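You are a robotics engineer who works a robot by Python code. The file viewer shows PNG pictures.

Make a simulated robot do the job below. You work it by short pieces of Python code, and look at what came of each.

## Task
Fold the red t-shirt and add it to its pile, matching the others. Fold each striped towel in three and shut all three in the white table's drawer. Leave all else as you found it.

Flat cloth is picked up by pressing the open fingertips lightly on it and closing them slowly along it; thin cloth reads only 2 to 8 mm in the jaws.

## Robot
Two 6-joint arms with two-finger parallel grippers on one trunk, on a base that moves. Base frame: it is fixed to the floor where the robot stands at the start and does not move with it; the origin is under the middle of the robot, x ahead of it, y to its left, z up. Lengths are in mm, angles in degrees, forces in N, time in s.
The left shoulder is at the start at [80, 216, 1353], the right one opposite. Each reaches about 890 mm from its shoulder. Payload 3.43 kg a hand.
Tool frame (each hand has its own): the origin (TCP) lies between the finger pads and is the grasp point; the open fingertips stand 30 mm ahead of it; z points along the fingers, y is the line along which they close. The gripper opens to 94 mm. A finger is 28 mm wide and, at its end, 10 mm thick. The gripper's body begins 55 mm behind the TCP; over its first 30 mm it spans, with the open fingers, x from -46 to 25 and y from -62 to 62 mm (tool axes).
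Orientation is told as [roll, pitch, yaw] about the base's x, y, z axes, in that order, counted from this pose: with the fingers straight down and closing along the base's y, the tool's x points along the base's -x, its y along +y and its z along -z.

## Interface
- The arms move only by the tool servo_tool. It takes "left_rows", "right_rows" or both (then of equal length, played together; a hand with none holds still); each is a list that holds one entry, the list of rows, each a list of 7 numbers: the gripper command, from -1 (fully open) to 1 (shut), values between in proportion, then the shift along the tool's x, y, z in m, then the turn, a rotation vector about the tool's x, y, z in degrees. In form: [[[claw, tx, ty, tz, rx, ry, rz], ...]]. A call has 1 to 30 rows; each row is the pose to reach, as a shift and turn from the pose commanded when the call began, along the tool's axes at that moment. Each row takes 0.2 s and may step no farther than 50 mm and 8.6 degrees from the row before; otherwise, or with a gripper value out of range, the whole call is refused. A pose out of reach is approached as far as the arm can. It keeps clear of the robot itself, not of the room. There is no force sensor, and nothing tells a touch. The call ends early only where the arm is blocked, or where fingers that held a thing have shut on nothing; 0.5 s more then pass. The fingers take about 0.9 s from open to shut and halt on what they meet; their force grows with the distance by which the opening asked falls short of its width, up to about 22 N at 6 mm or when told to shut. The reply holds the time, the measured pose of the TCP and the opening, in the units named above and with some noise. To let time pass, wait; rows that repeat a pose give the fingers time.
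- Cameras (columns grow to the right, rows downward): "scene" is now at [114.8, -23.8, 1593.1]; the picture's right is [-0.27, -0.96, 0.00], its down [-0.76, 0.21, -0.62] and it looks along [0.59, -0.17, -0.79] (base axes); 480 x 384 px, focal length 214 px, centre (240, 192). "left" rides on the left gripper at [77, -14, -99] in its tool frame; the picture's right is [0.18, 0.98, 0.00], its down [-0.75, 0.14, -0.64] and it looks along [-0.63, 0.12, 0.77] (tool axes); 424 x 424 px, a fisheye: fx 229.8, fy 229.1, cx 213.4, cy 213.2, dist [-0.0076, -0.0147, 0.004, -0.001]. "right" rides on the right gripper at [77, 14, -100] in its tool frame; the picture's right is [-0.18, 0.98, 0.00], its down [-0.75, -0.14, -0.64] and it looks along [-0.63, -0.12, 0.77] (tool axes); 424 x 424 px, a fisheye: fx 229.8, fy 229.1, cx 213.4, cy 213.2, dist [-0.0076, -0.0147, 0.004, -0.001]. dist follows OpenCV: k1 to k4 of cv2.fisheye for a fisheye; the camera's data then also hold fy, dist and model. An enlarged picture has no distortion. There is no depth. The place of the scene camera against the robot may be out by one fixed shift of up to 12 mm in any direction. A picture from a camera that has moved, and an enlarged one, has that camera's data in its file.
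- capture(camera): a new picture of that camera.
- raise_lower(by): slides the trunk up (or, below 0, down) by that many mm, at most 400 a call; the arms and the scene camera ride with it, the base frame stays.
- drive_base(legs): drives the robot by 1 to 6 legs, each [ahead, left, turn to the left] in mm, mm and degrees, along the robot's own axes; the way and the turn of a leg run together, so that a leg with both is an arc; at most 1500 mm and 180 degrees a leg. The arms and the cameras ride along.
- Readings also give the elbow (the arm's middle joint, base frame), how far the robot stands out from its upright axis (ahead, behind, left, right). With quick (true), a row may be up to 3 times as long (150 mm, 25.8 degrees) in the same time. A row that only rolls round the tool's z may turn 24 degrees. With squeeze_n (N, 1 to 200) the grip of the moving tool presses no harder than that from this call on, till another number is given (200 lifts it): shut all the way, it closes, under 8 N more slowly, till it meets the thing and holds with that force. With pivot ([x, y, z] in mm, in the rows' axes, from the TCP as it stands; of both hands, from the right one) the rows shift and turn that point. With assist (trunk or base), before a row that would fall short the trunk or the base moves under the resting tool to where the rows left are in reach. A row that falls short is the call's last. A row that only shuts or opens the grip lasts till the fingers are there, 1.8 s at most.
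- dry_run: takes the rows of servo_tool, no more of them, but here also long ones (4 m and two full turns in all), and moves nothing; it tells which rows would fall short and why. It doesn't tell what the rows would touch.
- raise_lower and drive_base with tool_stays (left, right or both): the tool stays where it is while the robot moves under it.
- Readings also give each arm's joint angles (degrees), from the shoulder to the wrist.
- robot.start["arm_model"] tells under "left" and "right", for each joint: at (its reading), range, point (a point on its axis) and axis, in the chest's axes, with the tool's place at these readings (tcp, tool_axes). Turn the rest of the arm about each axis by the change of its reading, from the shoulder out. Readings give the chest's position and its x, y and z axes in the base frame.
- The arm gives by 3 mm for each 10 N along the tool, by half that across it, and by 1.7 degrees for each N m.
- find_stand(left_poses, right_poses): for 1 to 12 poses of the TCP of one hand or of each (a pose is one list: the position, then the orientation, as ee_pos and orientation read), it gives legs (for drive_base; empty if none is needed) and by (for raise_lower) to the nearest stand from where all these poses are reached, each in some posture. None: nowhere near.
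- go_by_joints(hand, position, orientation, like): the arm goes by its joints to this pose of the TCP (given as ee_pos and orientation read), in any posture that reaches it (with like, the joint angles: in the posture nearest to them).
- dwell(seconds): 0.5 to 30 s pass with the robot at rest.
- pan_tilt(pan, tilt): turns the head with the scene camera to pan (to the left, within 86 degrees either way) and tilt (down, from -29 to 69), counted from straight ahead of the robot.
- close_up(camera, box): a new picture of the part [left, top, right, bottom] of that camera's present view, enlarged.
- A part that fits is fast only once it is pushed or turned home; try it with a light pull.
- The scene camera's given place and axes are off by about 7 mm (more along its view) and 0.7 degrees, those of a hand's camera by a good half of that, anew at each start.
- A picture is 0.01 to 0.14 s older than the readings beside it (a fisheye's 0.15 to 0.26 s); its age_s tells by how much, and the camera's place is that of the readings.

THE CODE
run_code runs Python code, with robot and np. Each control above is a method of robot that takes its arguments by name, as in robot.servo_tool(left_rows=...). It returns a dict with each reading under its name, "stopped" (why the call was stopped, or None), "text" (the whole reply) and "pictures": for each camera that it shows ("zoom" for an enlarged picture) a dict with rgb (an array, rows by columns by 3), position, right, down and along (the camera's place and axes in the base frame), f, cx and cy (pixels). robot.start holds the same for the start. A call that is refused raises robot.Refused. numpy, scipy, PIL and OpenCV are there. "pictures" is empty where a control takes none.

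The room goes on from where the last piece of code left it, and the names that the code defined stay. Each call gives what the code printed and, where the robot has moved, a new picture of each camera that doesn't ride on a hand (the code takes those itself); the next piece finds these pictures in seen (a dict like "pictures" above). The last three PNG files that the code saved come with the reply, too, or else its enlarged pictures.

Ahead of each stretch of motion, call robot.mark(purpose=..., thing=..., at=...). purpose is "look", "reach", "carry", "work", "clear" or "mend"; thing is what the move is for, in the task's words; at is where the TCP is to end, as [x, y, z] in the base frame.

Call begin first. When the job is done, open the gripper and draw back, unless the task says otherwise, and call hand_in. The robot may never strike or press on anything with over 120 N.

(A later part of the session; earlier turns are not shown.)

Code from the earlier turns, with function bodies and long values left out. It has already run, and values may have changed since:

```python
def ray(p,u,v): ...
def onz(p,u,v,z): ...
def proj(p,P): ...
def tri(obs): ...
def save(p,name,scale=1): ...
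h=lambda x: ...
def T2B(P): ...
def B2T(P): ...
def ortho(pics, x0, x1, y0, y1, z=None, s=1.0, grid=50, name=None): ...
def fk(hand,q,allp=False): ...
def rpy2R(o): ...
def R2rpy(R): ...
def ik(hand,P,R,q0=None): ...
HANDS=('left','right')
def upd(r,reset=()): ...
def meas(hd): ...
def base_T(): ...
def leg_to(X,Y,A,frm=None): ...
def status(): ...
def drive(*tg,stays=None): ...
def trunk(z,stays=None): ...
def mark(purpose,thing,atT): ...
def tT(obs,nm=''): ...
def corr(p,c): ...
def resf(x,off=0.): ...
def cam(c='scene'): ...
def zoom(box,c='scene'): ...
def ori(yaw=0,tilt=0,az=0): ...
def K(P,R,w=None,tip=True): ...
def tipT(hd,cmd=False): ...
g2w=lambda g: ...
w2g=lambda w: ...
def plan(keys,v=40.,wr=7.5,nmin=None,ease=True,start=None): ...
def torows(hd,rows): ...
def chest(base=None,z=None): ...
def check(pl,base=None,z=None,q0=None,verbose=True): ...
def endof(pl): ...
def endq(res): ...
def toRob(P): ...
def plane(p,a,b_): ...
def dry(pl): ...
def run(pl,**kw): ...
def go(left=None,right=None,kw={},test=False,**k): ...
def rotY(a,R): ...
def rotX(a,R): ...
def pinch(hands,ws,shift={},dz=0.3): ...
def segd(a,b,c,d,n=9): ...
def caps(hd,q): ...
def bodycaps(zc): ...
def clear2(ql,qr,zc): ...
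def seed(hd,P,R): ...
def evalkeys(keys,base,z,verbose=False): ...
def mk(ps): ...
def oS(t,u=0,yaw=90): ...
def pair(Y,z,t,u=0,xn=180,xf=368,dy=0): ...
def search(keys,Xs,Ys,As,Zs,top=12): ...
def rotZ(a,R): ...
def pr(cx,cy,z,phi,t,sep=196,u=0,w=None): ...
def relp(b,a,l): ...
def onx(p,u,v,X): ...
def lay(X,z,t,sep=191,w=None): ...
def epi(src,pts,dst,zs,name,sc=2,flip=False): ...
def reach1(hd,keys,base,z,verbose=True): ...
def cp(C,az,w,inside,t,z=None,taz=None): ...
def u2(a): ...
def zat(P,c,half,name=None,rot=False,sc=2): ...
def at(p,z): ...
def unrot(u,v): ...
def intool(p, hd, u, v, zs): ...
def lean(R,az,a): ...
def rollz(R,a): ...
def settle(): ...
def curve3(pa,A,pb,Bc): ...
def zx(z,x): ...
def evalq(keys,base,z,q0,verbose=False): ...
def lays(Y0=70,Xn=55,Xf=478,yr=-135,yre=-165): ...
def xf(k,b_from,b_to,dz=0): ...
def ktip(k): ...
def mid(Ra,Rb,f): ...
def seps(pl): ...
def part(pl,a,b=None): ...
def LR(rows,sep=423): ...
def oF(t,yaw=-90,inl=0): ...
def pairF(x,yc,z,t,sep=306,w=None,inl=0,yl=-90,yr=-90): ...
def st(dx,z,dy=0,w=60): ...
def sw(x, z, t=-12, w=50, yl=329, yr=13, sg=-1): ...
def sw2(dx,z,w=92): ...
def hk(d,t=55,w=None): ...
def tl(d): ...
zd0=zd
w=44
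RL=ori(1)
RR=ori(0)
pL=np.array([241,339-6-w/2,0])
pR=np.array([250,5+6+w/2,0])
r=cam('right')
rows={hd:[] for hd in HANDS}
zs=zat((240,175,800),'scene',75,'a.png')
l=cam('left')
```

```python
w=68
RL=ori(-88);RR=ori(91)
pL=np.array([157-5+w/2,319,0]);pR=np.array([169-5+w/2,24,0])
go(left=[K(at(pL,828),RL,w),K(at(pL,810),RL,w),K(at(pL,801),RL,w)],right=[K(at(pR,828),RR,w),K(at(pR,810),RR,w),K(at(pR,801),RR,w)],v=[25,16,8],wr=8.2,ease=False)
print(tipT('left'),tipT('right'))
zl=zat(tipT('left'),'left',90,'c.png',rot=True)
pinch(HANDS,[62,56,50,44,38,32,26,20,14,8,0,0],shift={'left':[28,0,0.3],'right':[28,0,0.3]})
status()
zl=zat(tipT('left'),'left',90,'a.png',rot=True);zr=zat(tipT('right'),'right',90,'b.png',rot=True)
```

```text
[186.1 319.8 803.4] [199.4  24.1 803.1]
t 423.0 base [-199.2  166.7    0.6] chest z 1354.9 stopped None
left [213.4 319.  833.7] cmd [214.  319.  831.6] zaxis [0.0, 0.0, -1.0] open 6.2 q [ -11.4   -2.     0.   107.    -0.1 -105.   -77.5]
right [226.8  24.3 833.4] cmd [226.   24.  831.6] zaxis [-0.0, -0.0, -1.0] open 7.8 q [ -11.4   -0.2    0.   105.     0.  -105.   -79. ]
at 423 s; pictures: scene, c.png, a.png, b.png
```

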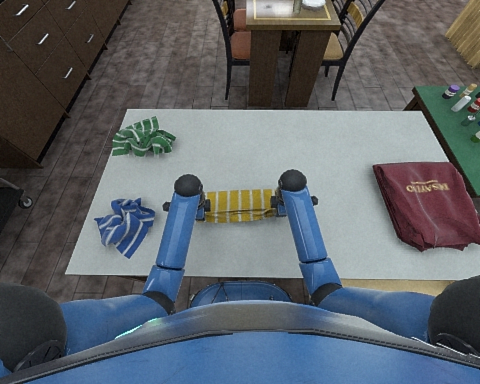

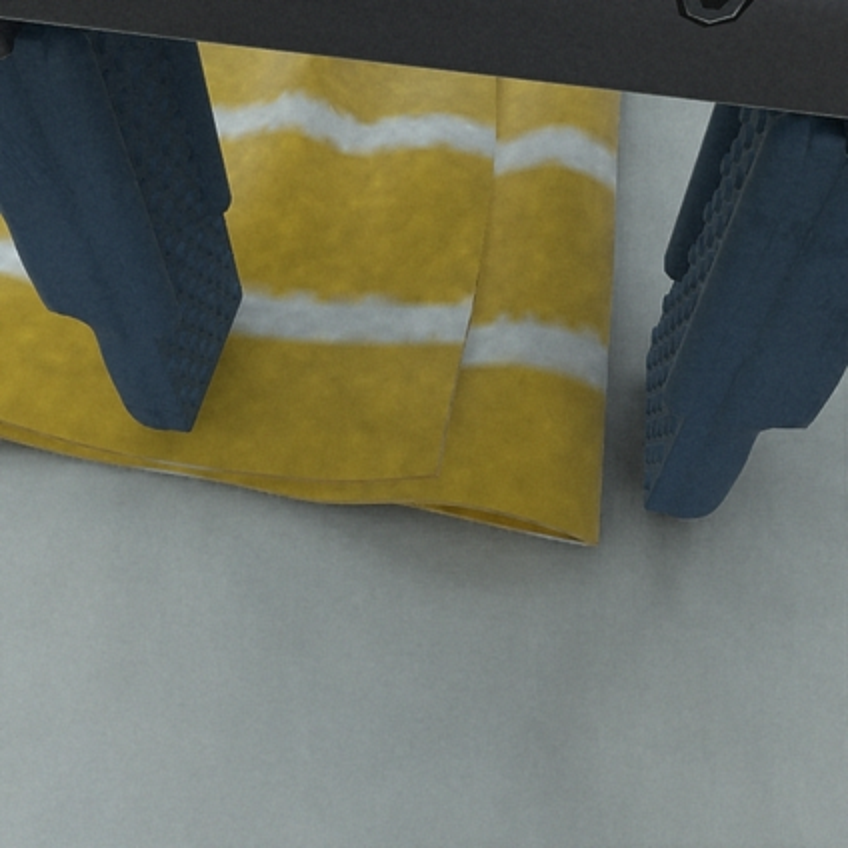

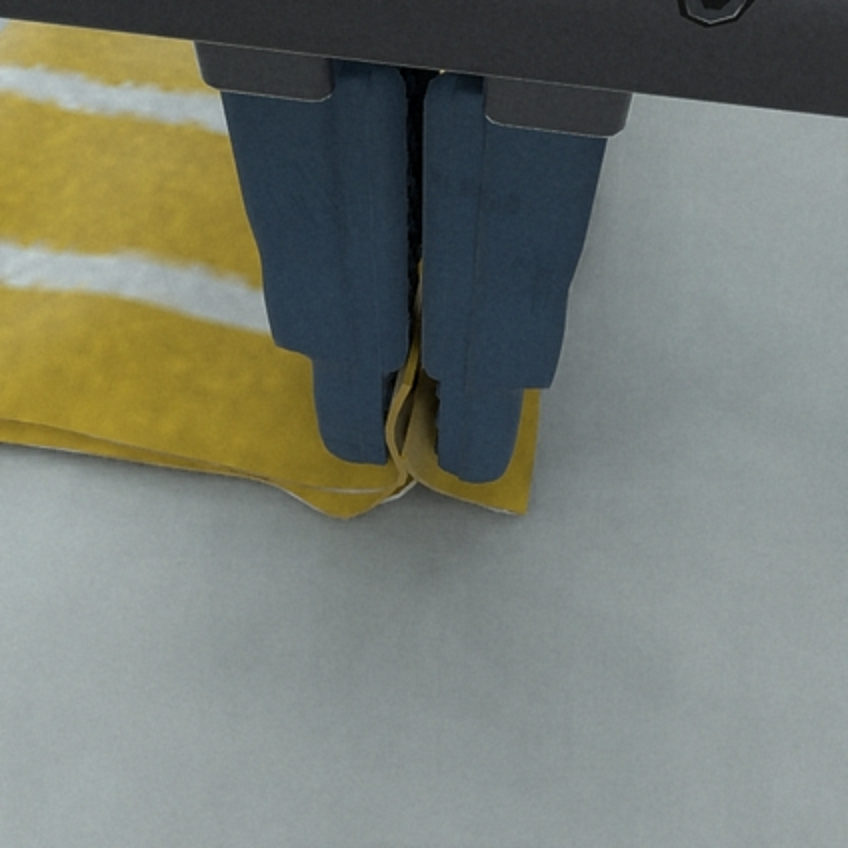

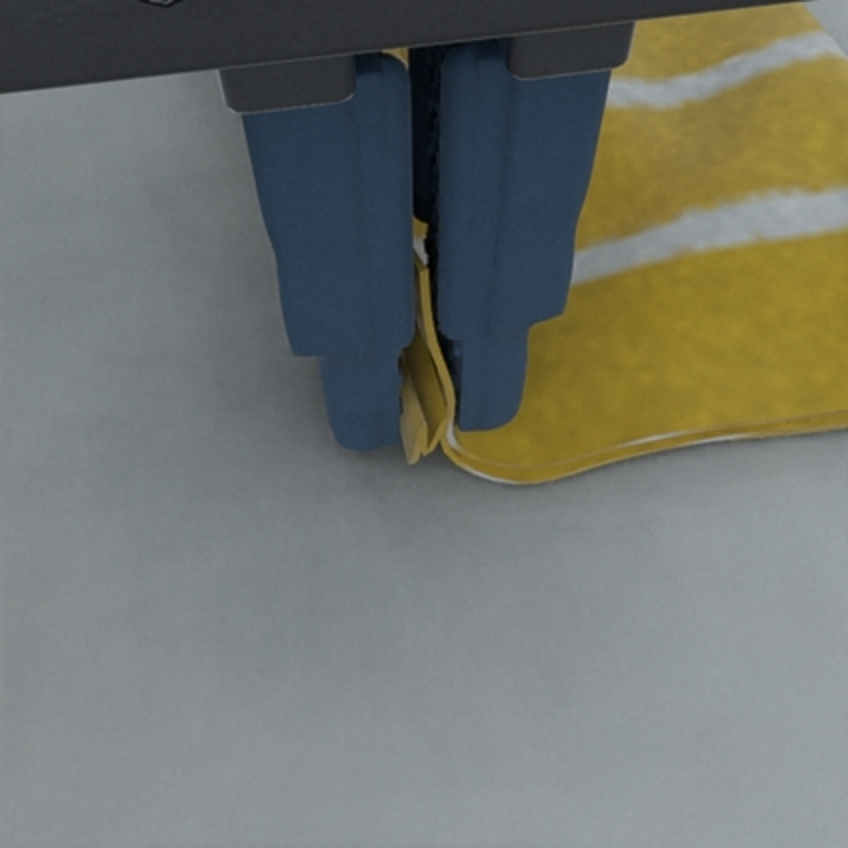

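```python
mark('carry','yellow striped towel',(285,171,965))
def pc(x,yc,z,t,S=296,w=None): return K((x,yc+S/2,z),oF(t,-90),w),K((x,yc-S/2,z),oF(t,90),w)
go(**mk([pc(232,171.5,840,1),pc(265,171,895,8),pc(295,170,935,14)]),v=[16,24,26])
status()
l=cam('left');r=cam('right');save(np.rot90(l['rgb'],2),'a.png',2);save(np.rot90(r['rgb'],2),'b.png',2)
zs=zat((290,175,880),'scene',75,'c.png')
```

```text
t 425.3 base [-199.2  166.7    0.6] chest z 1354.9 stopped None
left [288.4 318.7 964. ] cmd [287.7 318.  964.1] zaxis [0.24, -0.0, -0.97] open 3.5 q [ -10.6    8.4    0.   118.5   -2.5 -113.4  -81.4]
right [289.6  22.2 963.9] cmd [287.7  22.  964.1] zaxis [0.24, -0.0, -0.97] open 7.7 q [ -10.8    8.1    0.   118.9   -3.2 -113.4  -80.3]
at 426 s; pictures: scene, a.png, b.png, c.png
```

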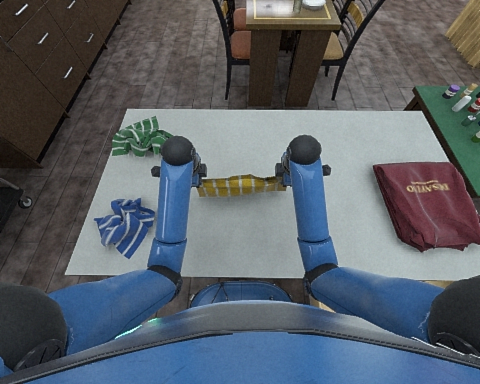

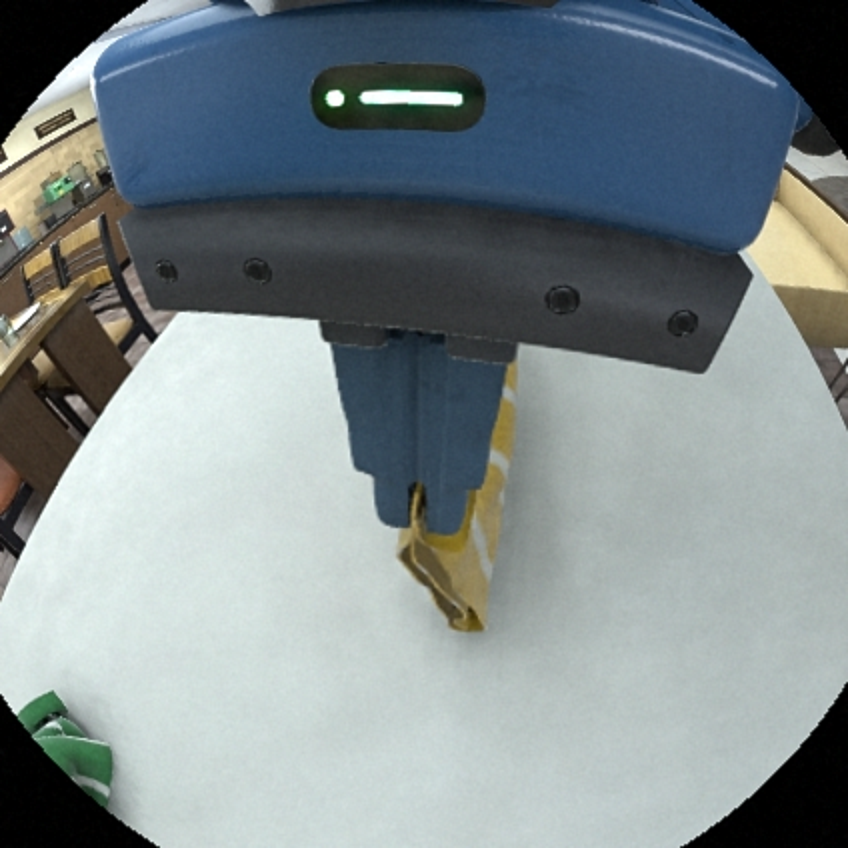

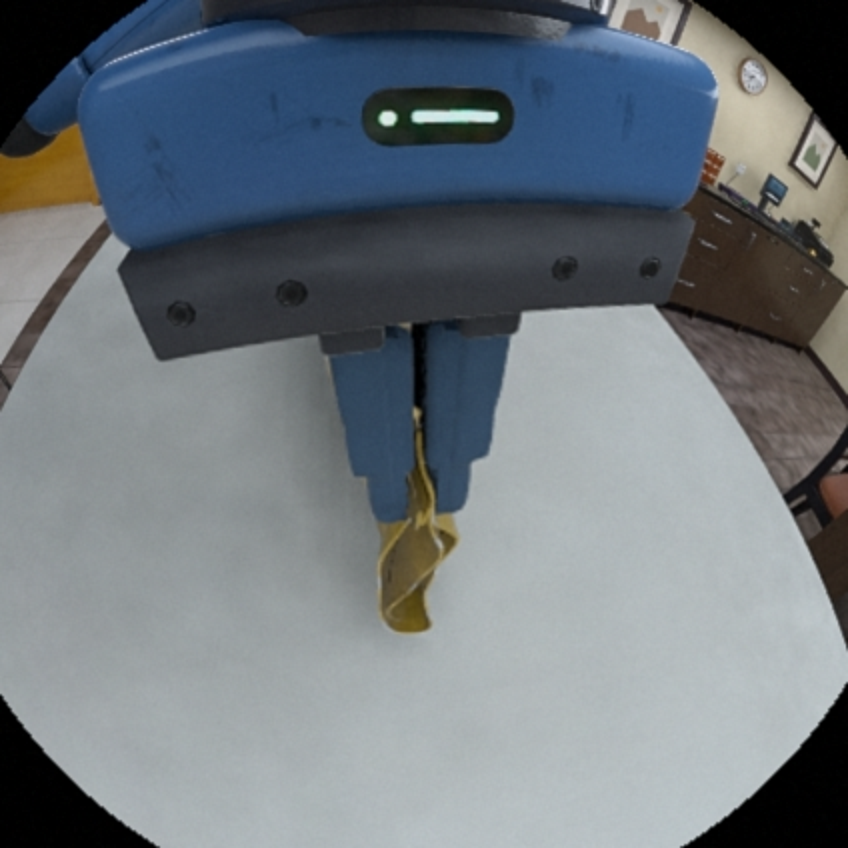

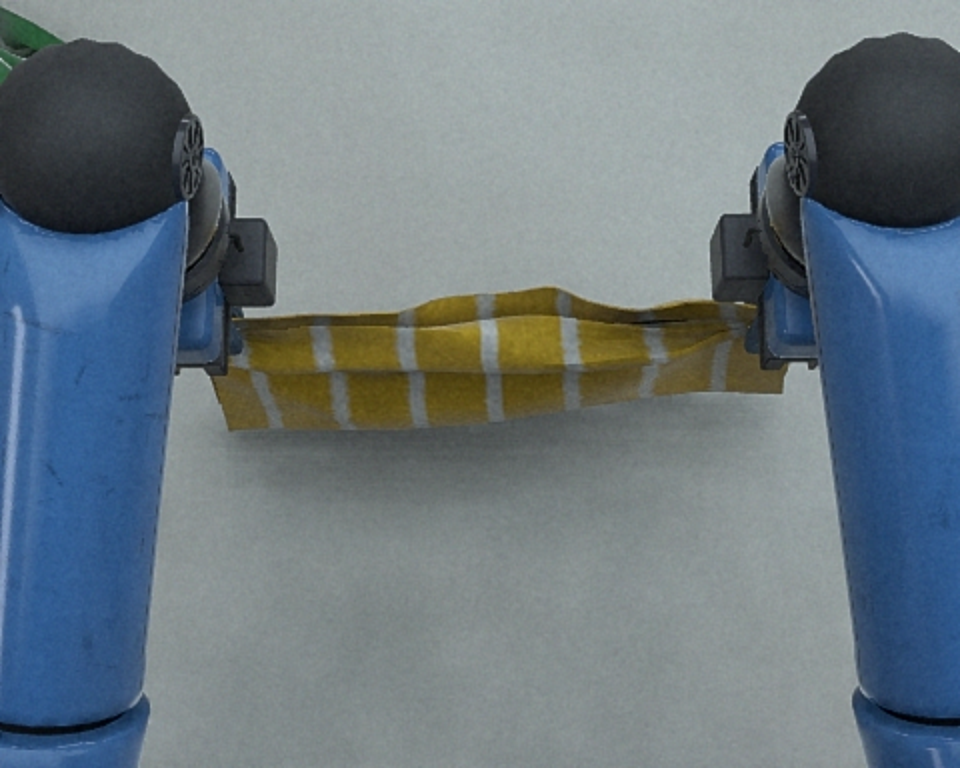

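```python
zl=zat(tipT('left')+[0,10,-25],'left',55,'a.png',rot=True);zr=zat(tipT('right')+[0,-10,-25],'right',55,'b.png',rot=True)
```

```text
at 427 s; pictures: a.png, b.png
```

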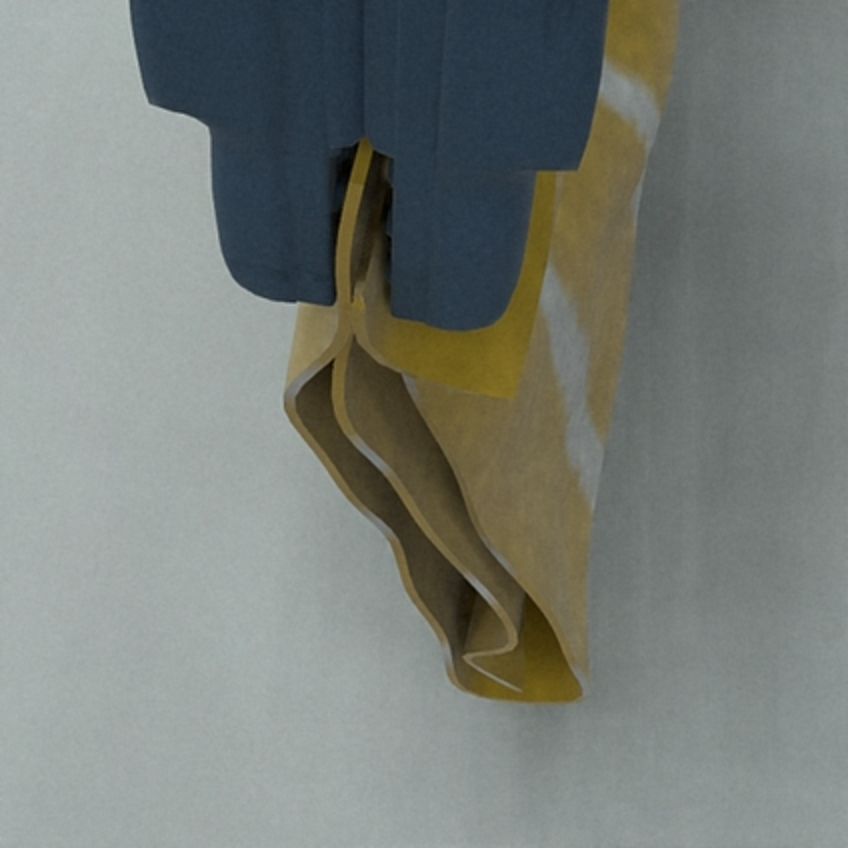

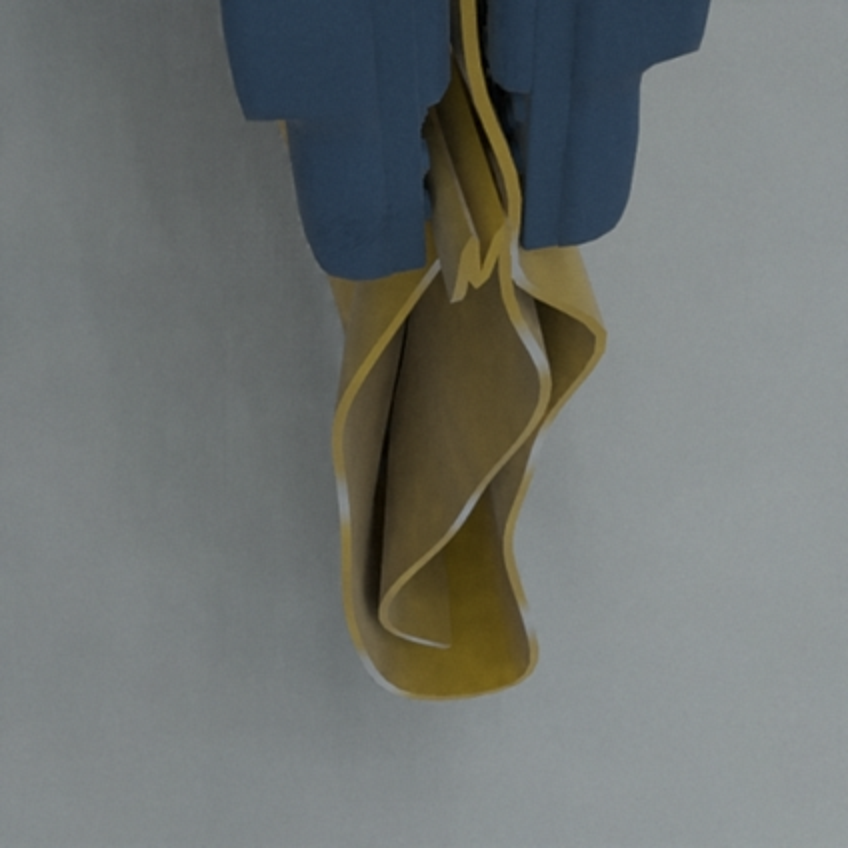

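```python
mark('carry','yellow striped towel',(-200,-320,965))
drive((-640,150,0),(-700,-320,0))
upd(robot.pan_tilt(pan=0,tilt=62))
status()
p=cam();save(p,'a.png',2)
l=cam('left');r=cam('right');save(np.rot90(l['rgb'],2),'b.png',2);save(np.rot90(r['rgb'],2),'c.png',2)
```

```text
t 433.3 base [-694.  -315.4   -0.3] chest z 1354.9 stopped None
left [-204.9 -168.5  963.5] cmd [-204.6 -167.4  963.2] zaxis [0.24, -0.0, -0.97] open 3.5 q [ -10.7    8.3    0.   118.6   -2.5 -113.1  -81.4]
right [-208.6 -464.7  963.7] cmd [-208.5 -463.7  963.8] zaxis [0.24, -0.0, -0.97] open 7.7 q [ -10.7    7.9    0.   119.1   -3.  -113.2  -80.2]
at 433 s; pictures: scene, a.png, b.png, c.png
```

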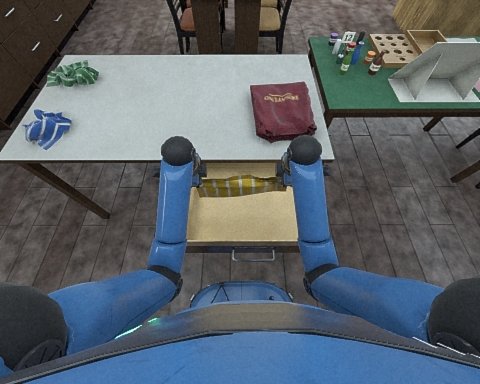

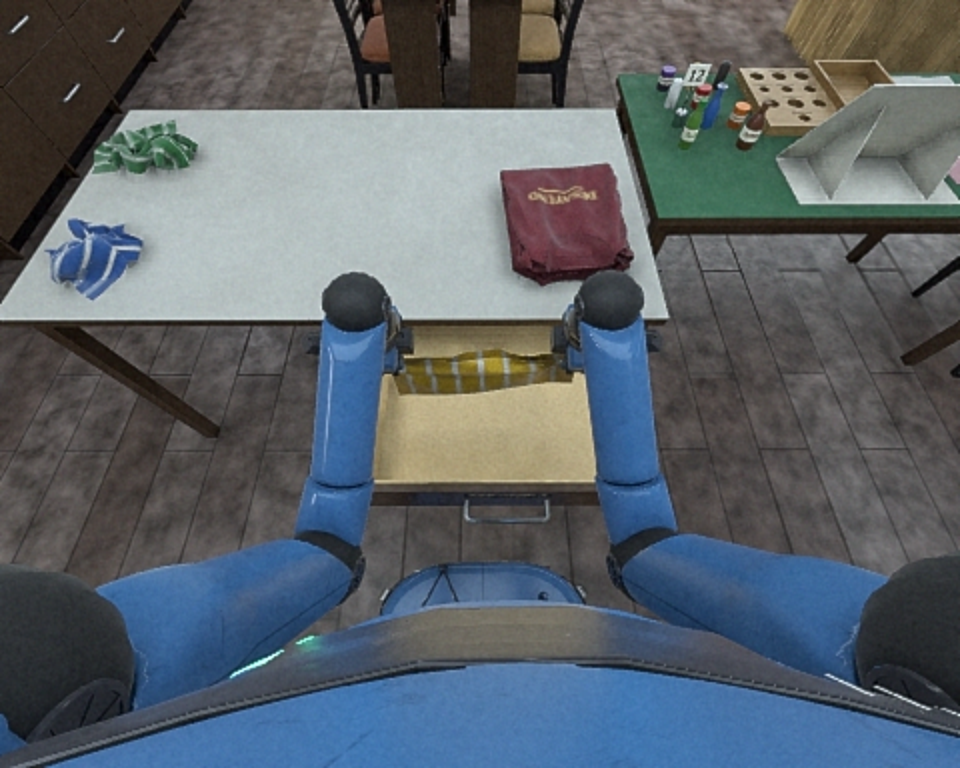

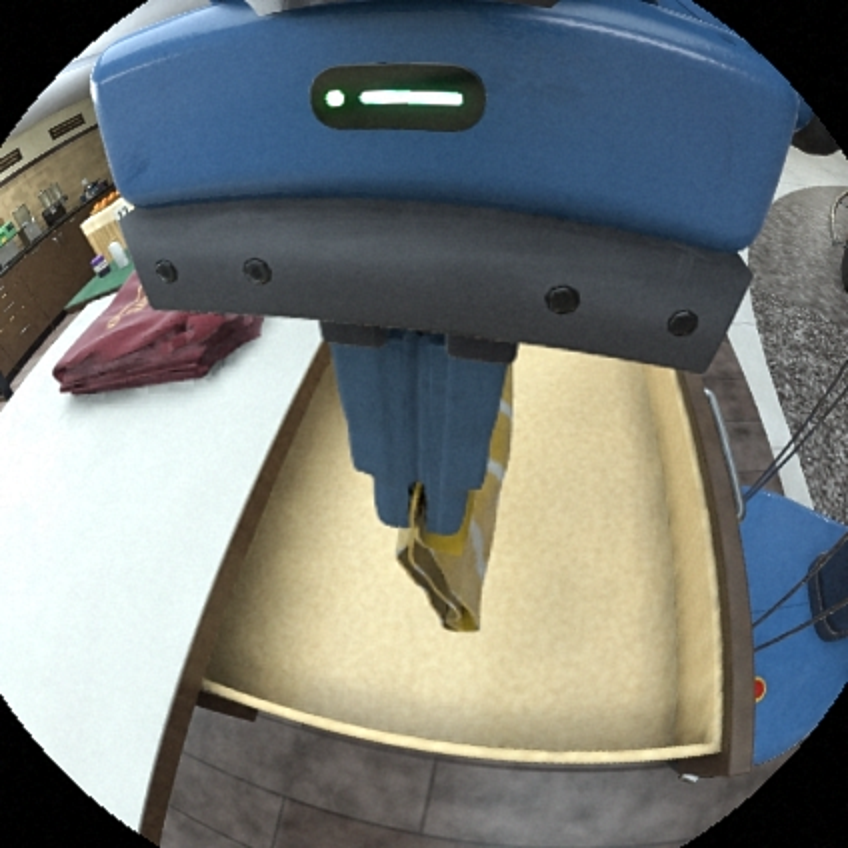

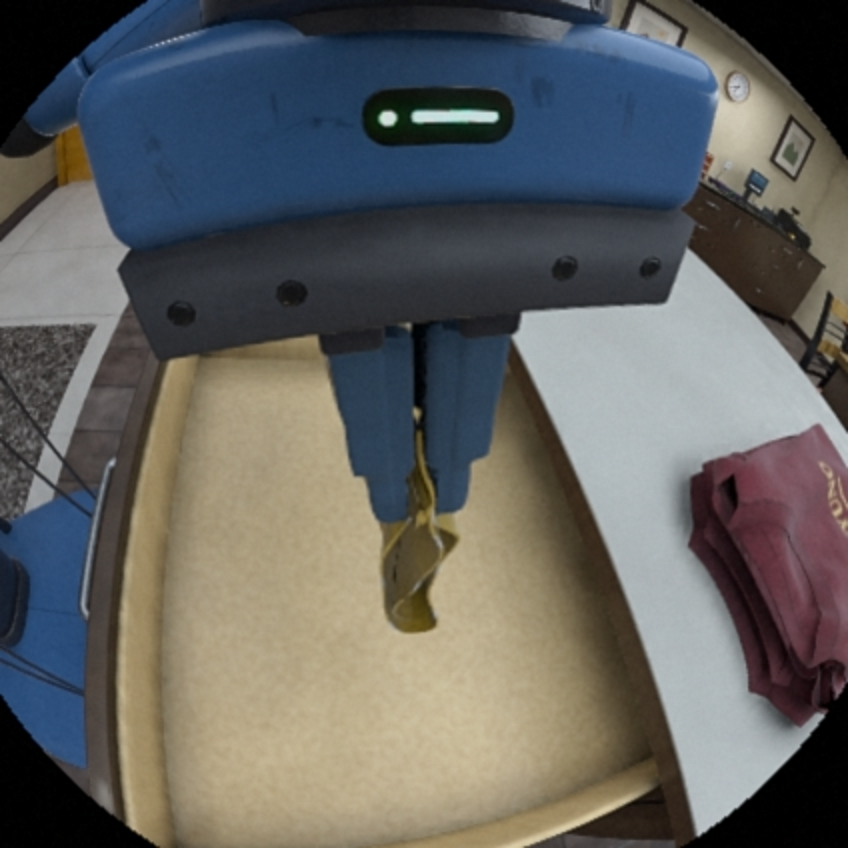

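```python
zl=zat((-345,-95,700),'left',45,'a.png',rot=True);zr=zat((-345,-95,700),'right',40,'b.png',rot=True)
zr2=zat((-345,-620,700),'right',60,'c.png',rot=True)
```

```text
at 433 s; pictures: a.png, b.png, c.png
```

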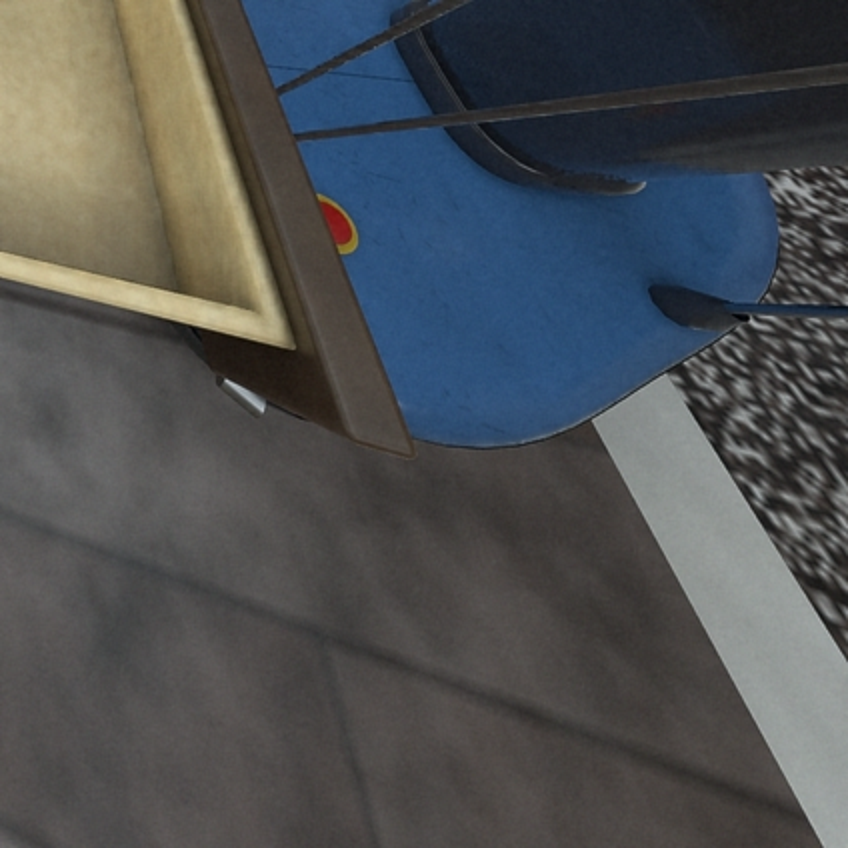

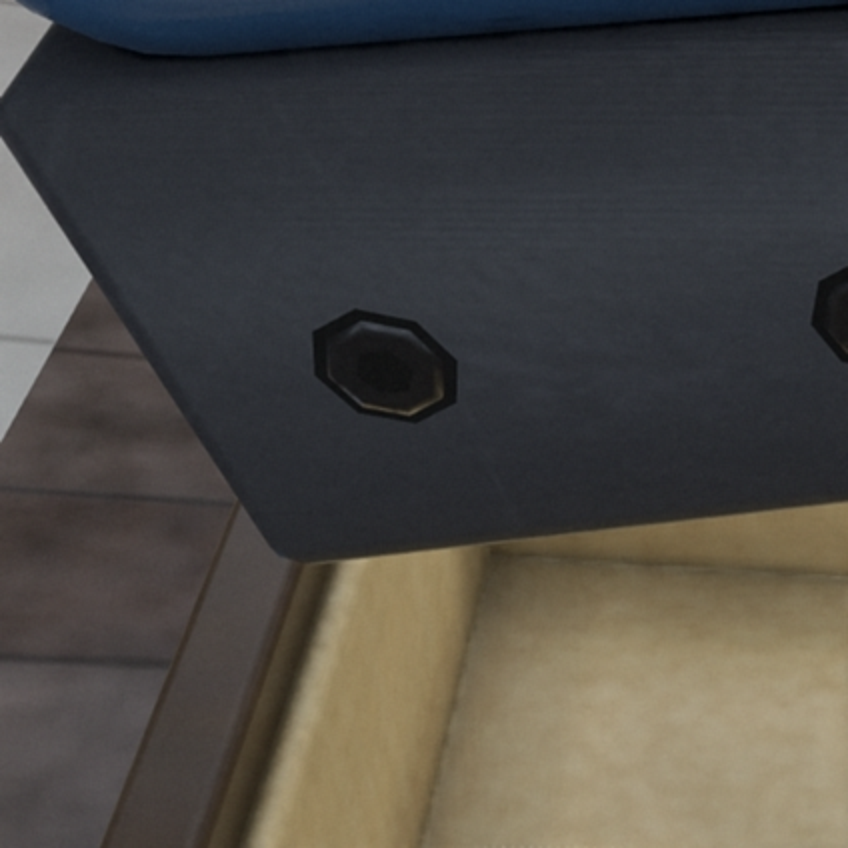

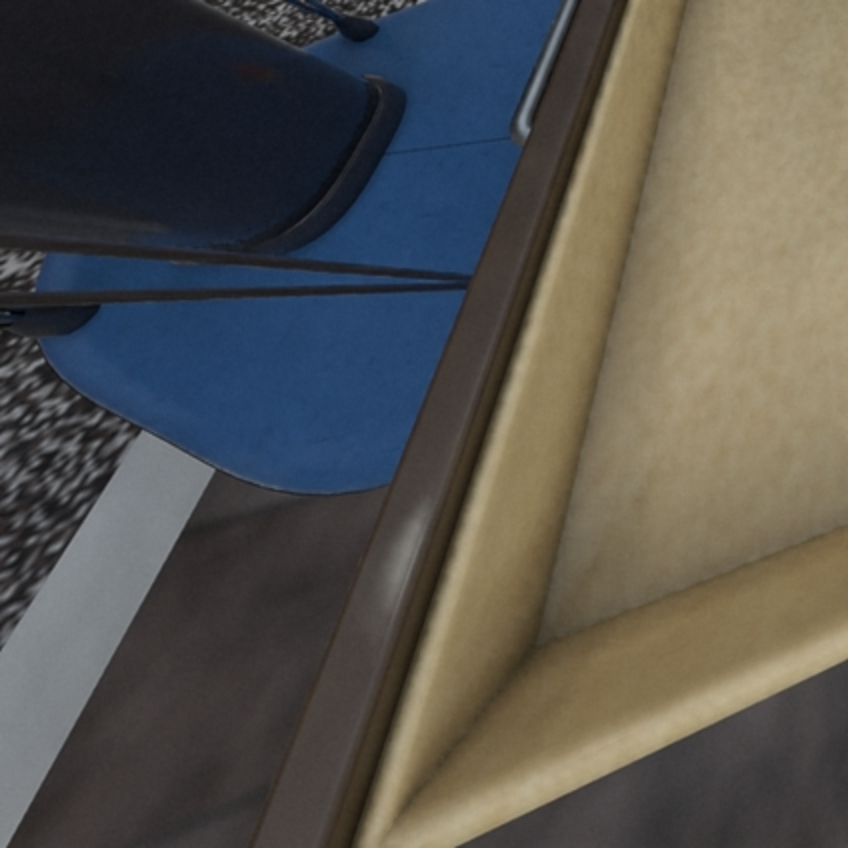

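```python
a=tT([(zl,*unrot(252,311)),(zd0,226,678)],'top inner FL')
b=tT([(zr2,*unrot(398,818)),(zd0,860,517)],'top inner FR')
tT([(zl,*unrot(415,458)),(zd0,193,715)],'panel top FL')
for z in (650,655,660,665,670):
    print(z,B2T(onz(zr,*[h(t) for t in unrot(492,555)],z)),B2T(onz(zr2,*[h(t) for t in unrot(535,648)],z)),B2T(onz(zd0,h(790),h(480),z)),B2T(onz(zl,*[h(t) for t in unrot(150,170)],z)))
```

```text
top inner FL [-350.   -90.2  746.6] [0.1 0.1]
top inner FR [-357.9 -632.4  755.5] [0.7 0.7]
panel top FL [-375.   -65.   765.5] [0.4 0.4]
650 [-353.4  -76.8  650. ] [-363.6 -638.   650. ] [-278.6 -643.7  650. ] [-354.  -142.5  650. ]
655 [-352.1  -82.5  655. ] [-362.2 -636.9  655. ] [-280.2 -641.2  655. ] [-352.6 -141.9  655. ]
660 [-350.8  -88.2  660. ] [-360.7 -635.7  660. ] [-281.8 -638.6  660. ] [-351.2 -141.3  660. ]
665 [-349.5  -93.9  665. ] [-359.3 -634.6  665. ] [-283.4 -636.1  665. ] [-349.8 -140.6  665. ]
670 [-348.2  -99.6  670. ] [-357.9 -633.4  670. ] [-285.  -633.5  670. ] [-348.4 -140.   670. ]
at 433 s; pictures: none, as the robot has not moved
```

```python
yc=-362
ps=[pc(-110,-345,880,18),pc(-48,yc,800,20),pc(-52,yc,765,19),pc(-88,yc,715,14),pc(-122,yc,682,8)]
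mark('carry','yellow striped towel',(-126,yc,712))
go(**mk(ps),v=[40,34,22,20,18])
status()
l=cam('left');r=cam('right')
zl=zat(tipT('left')+[30,10,-10],'left',90,'a.png',rot=True);zr=zat(tipT('right')+[30,-10,-10],'right',90,'b.png',rot=True)
zs=zat((-100,yc,670),'scene',65,'c.png')
```

```text
t 436.4 base [-694.  -315.4   -0.3] chest z 1355.0 stopped None
left [-125.9 -215.4  711.9] cmd [-126.2 -214.   711.7] zaxis [0.14, -0.0, -0.99] open 3.4 q [-14.   23.5   0.   50.7  -2.1 -66.6 -74.9]
right [-127.1 -510.8  711.6] cmd [-126.2 -510.   711.7] zaxis [0.14, 0.0, -0.99] open 7.7 q [ -2.5  20.3   0.   55.6  -0.1 -67.9 -87.7]
at 436 s; pictures: scene, a.png, b.png, c.png
```

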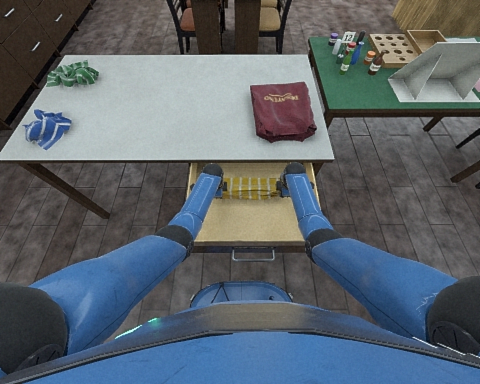

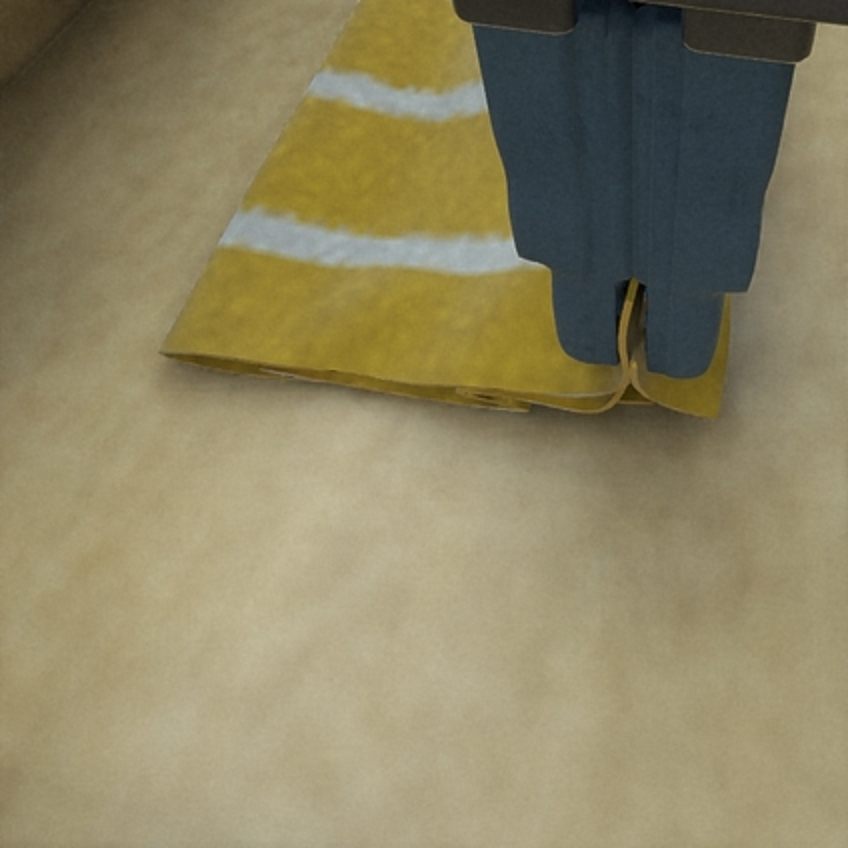

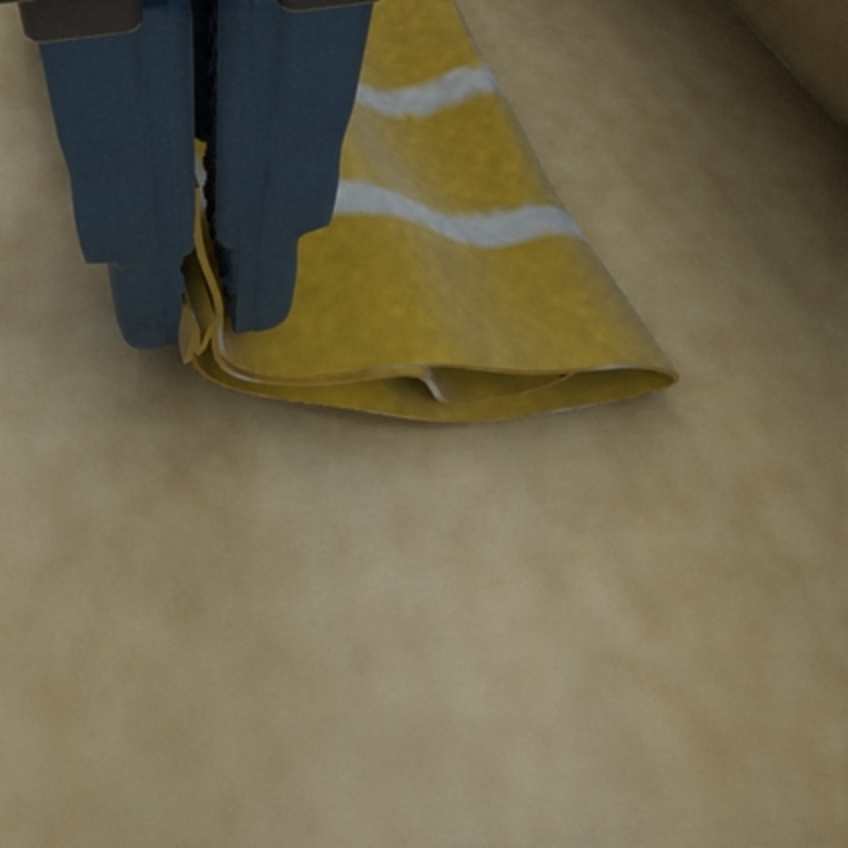

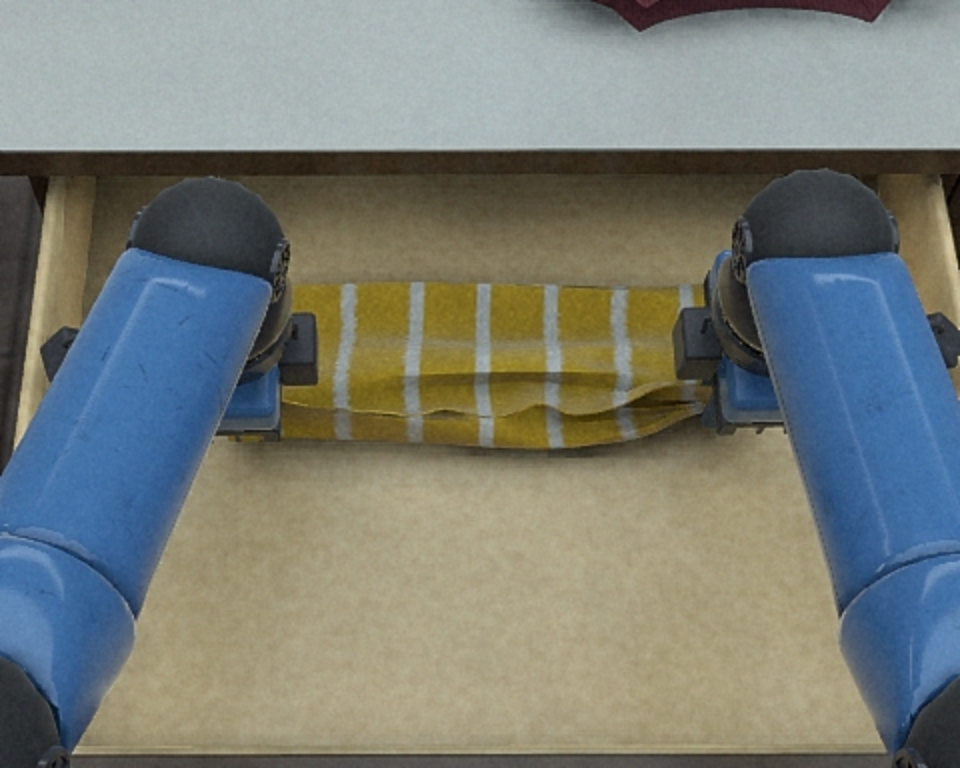

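```python
go(**mk([pc(-126,yc,671,2)]),v=7,ease=False)
print(tipT('left'),tipT('right'))
ps=[pc(-126-(ww-5)/2,yc,670.5,0,w=ww) for ww in (14,26,38,50,62,70,70)]
mark('clear','yellow striped towel',(-160,yc,760))
run({hd:[(k[0],k[1],w2g(k[2])) for k in mk(ps)[hd]] for hd in HANDS})
zl=zat(tipT('left')+[30,10,-5],'left',95,'a.png',rot=True);zr=zat(tipT('right')+[30,-10,-5],'right',95,'b.png',rot=True)
zs=zat((-100,yc,670),'scene',65,'c.png')
```

```text
[-125.1 -215.4  671.1] [-126.5 -510.6  670.6]
at 439 s; pictures: scene, a.png, b.png, c.png
```

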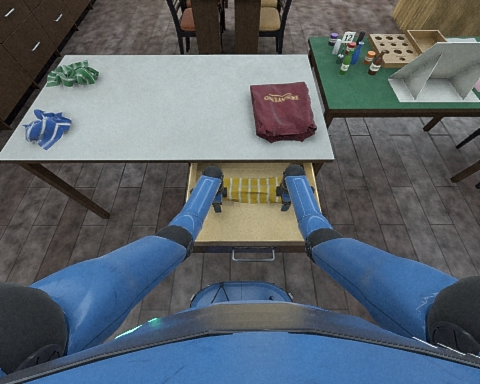

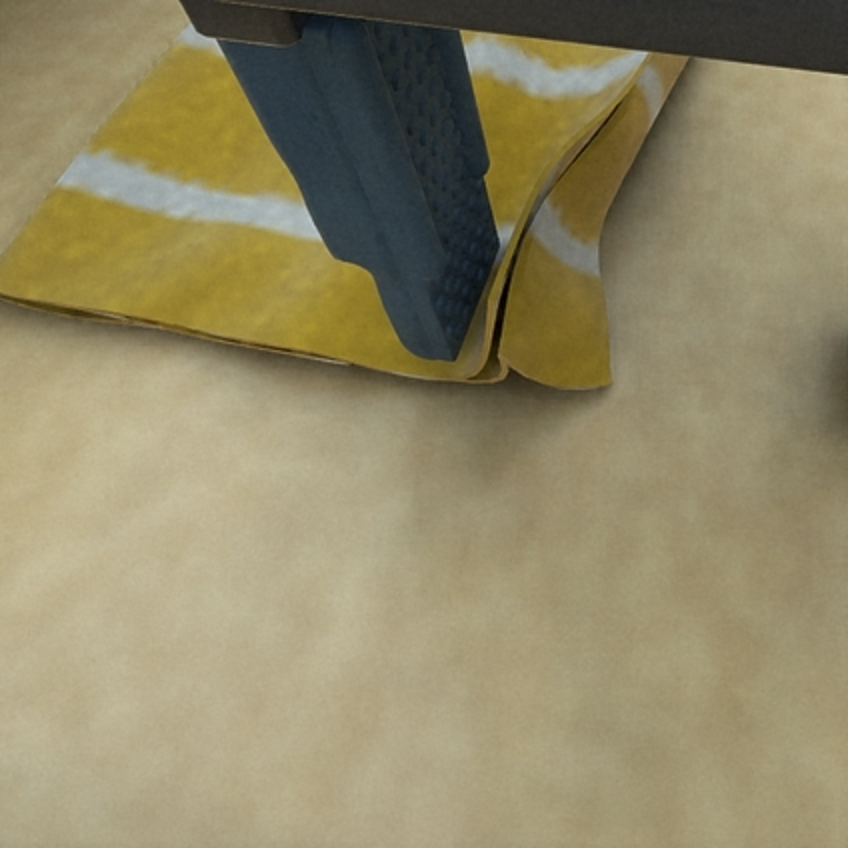

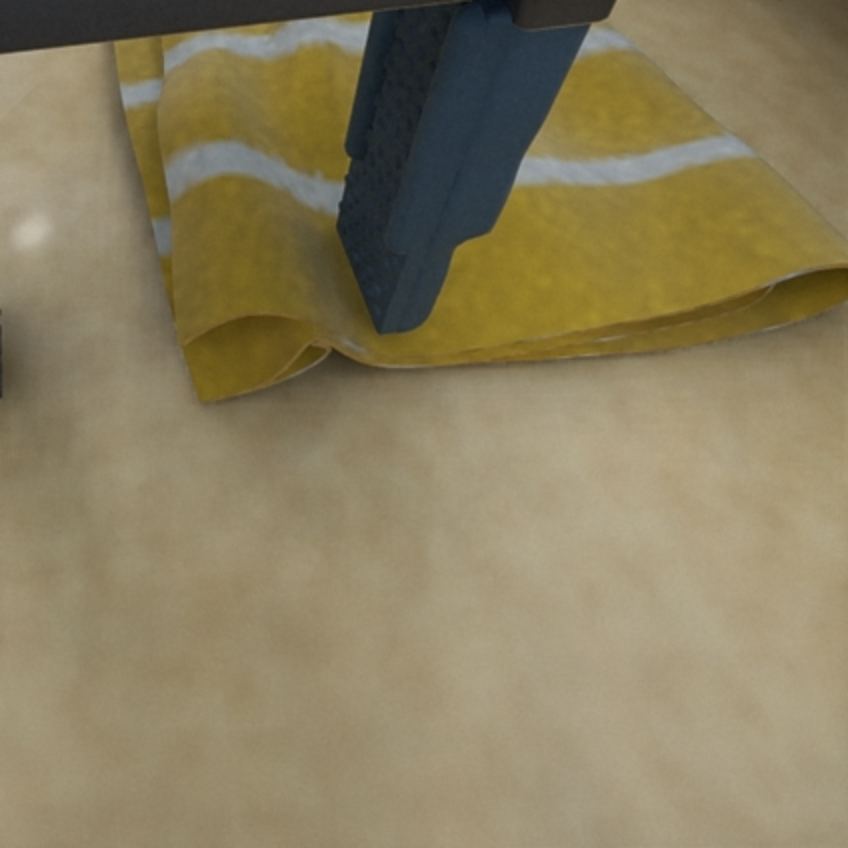

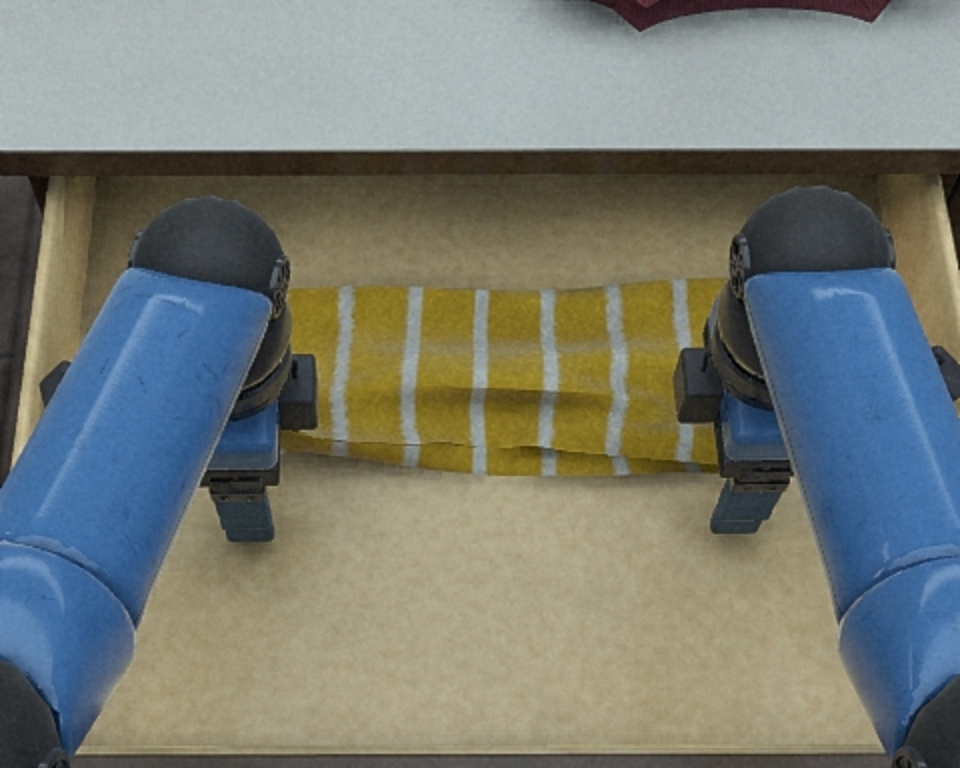

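```python
go(**mk([pc(-162,yc,700,1,w=70),pc(-170,yc,725,3,w=70)]),v=16,ease=False)
zl=zat((-110,-205,670),'left',75,'a.png',rot=True);zr=zat((-110,-520,670),'right',75,'b.png',rot=True)
zs=zat((-100,yc,670),'scene',65,'c.png')
```

```text
at 441 s; pictures: scene, a.png, b.png, c.png
```

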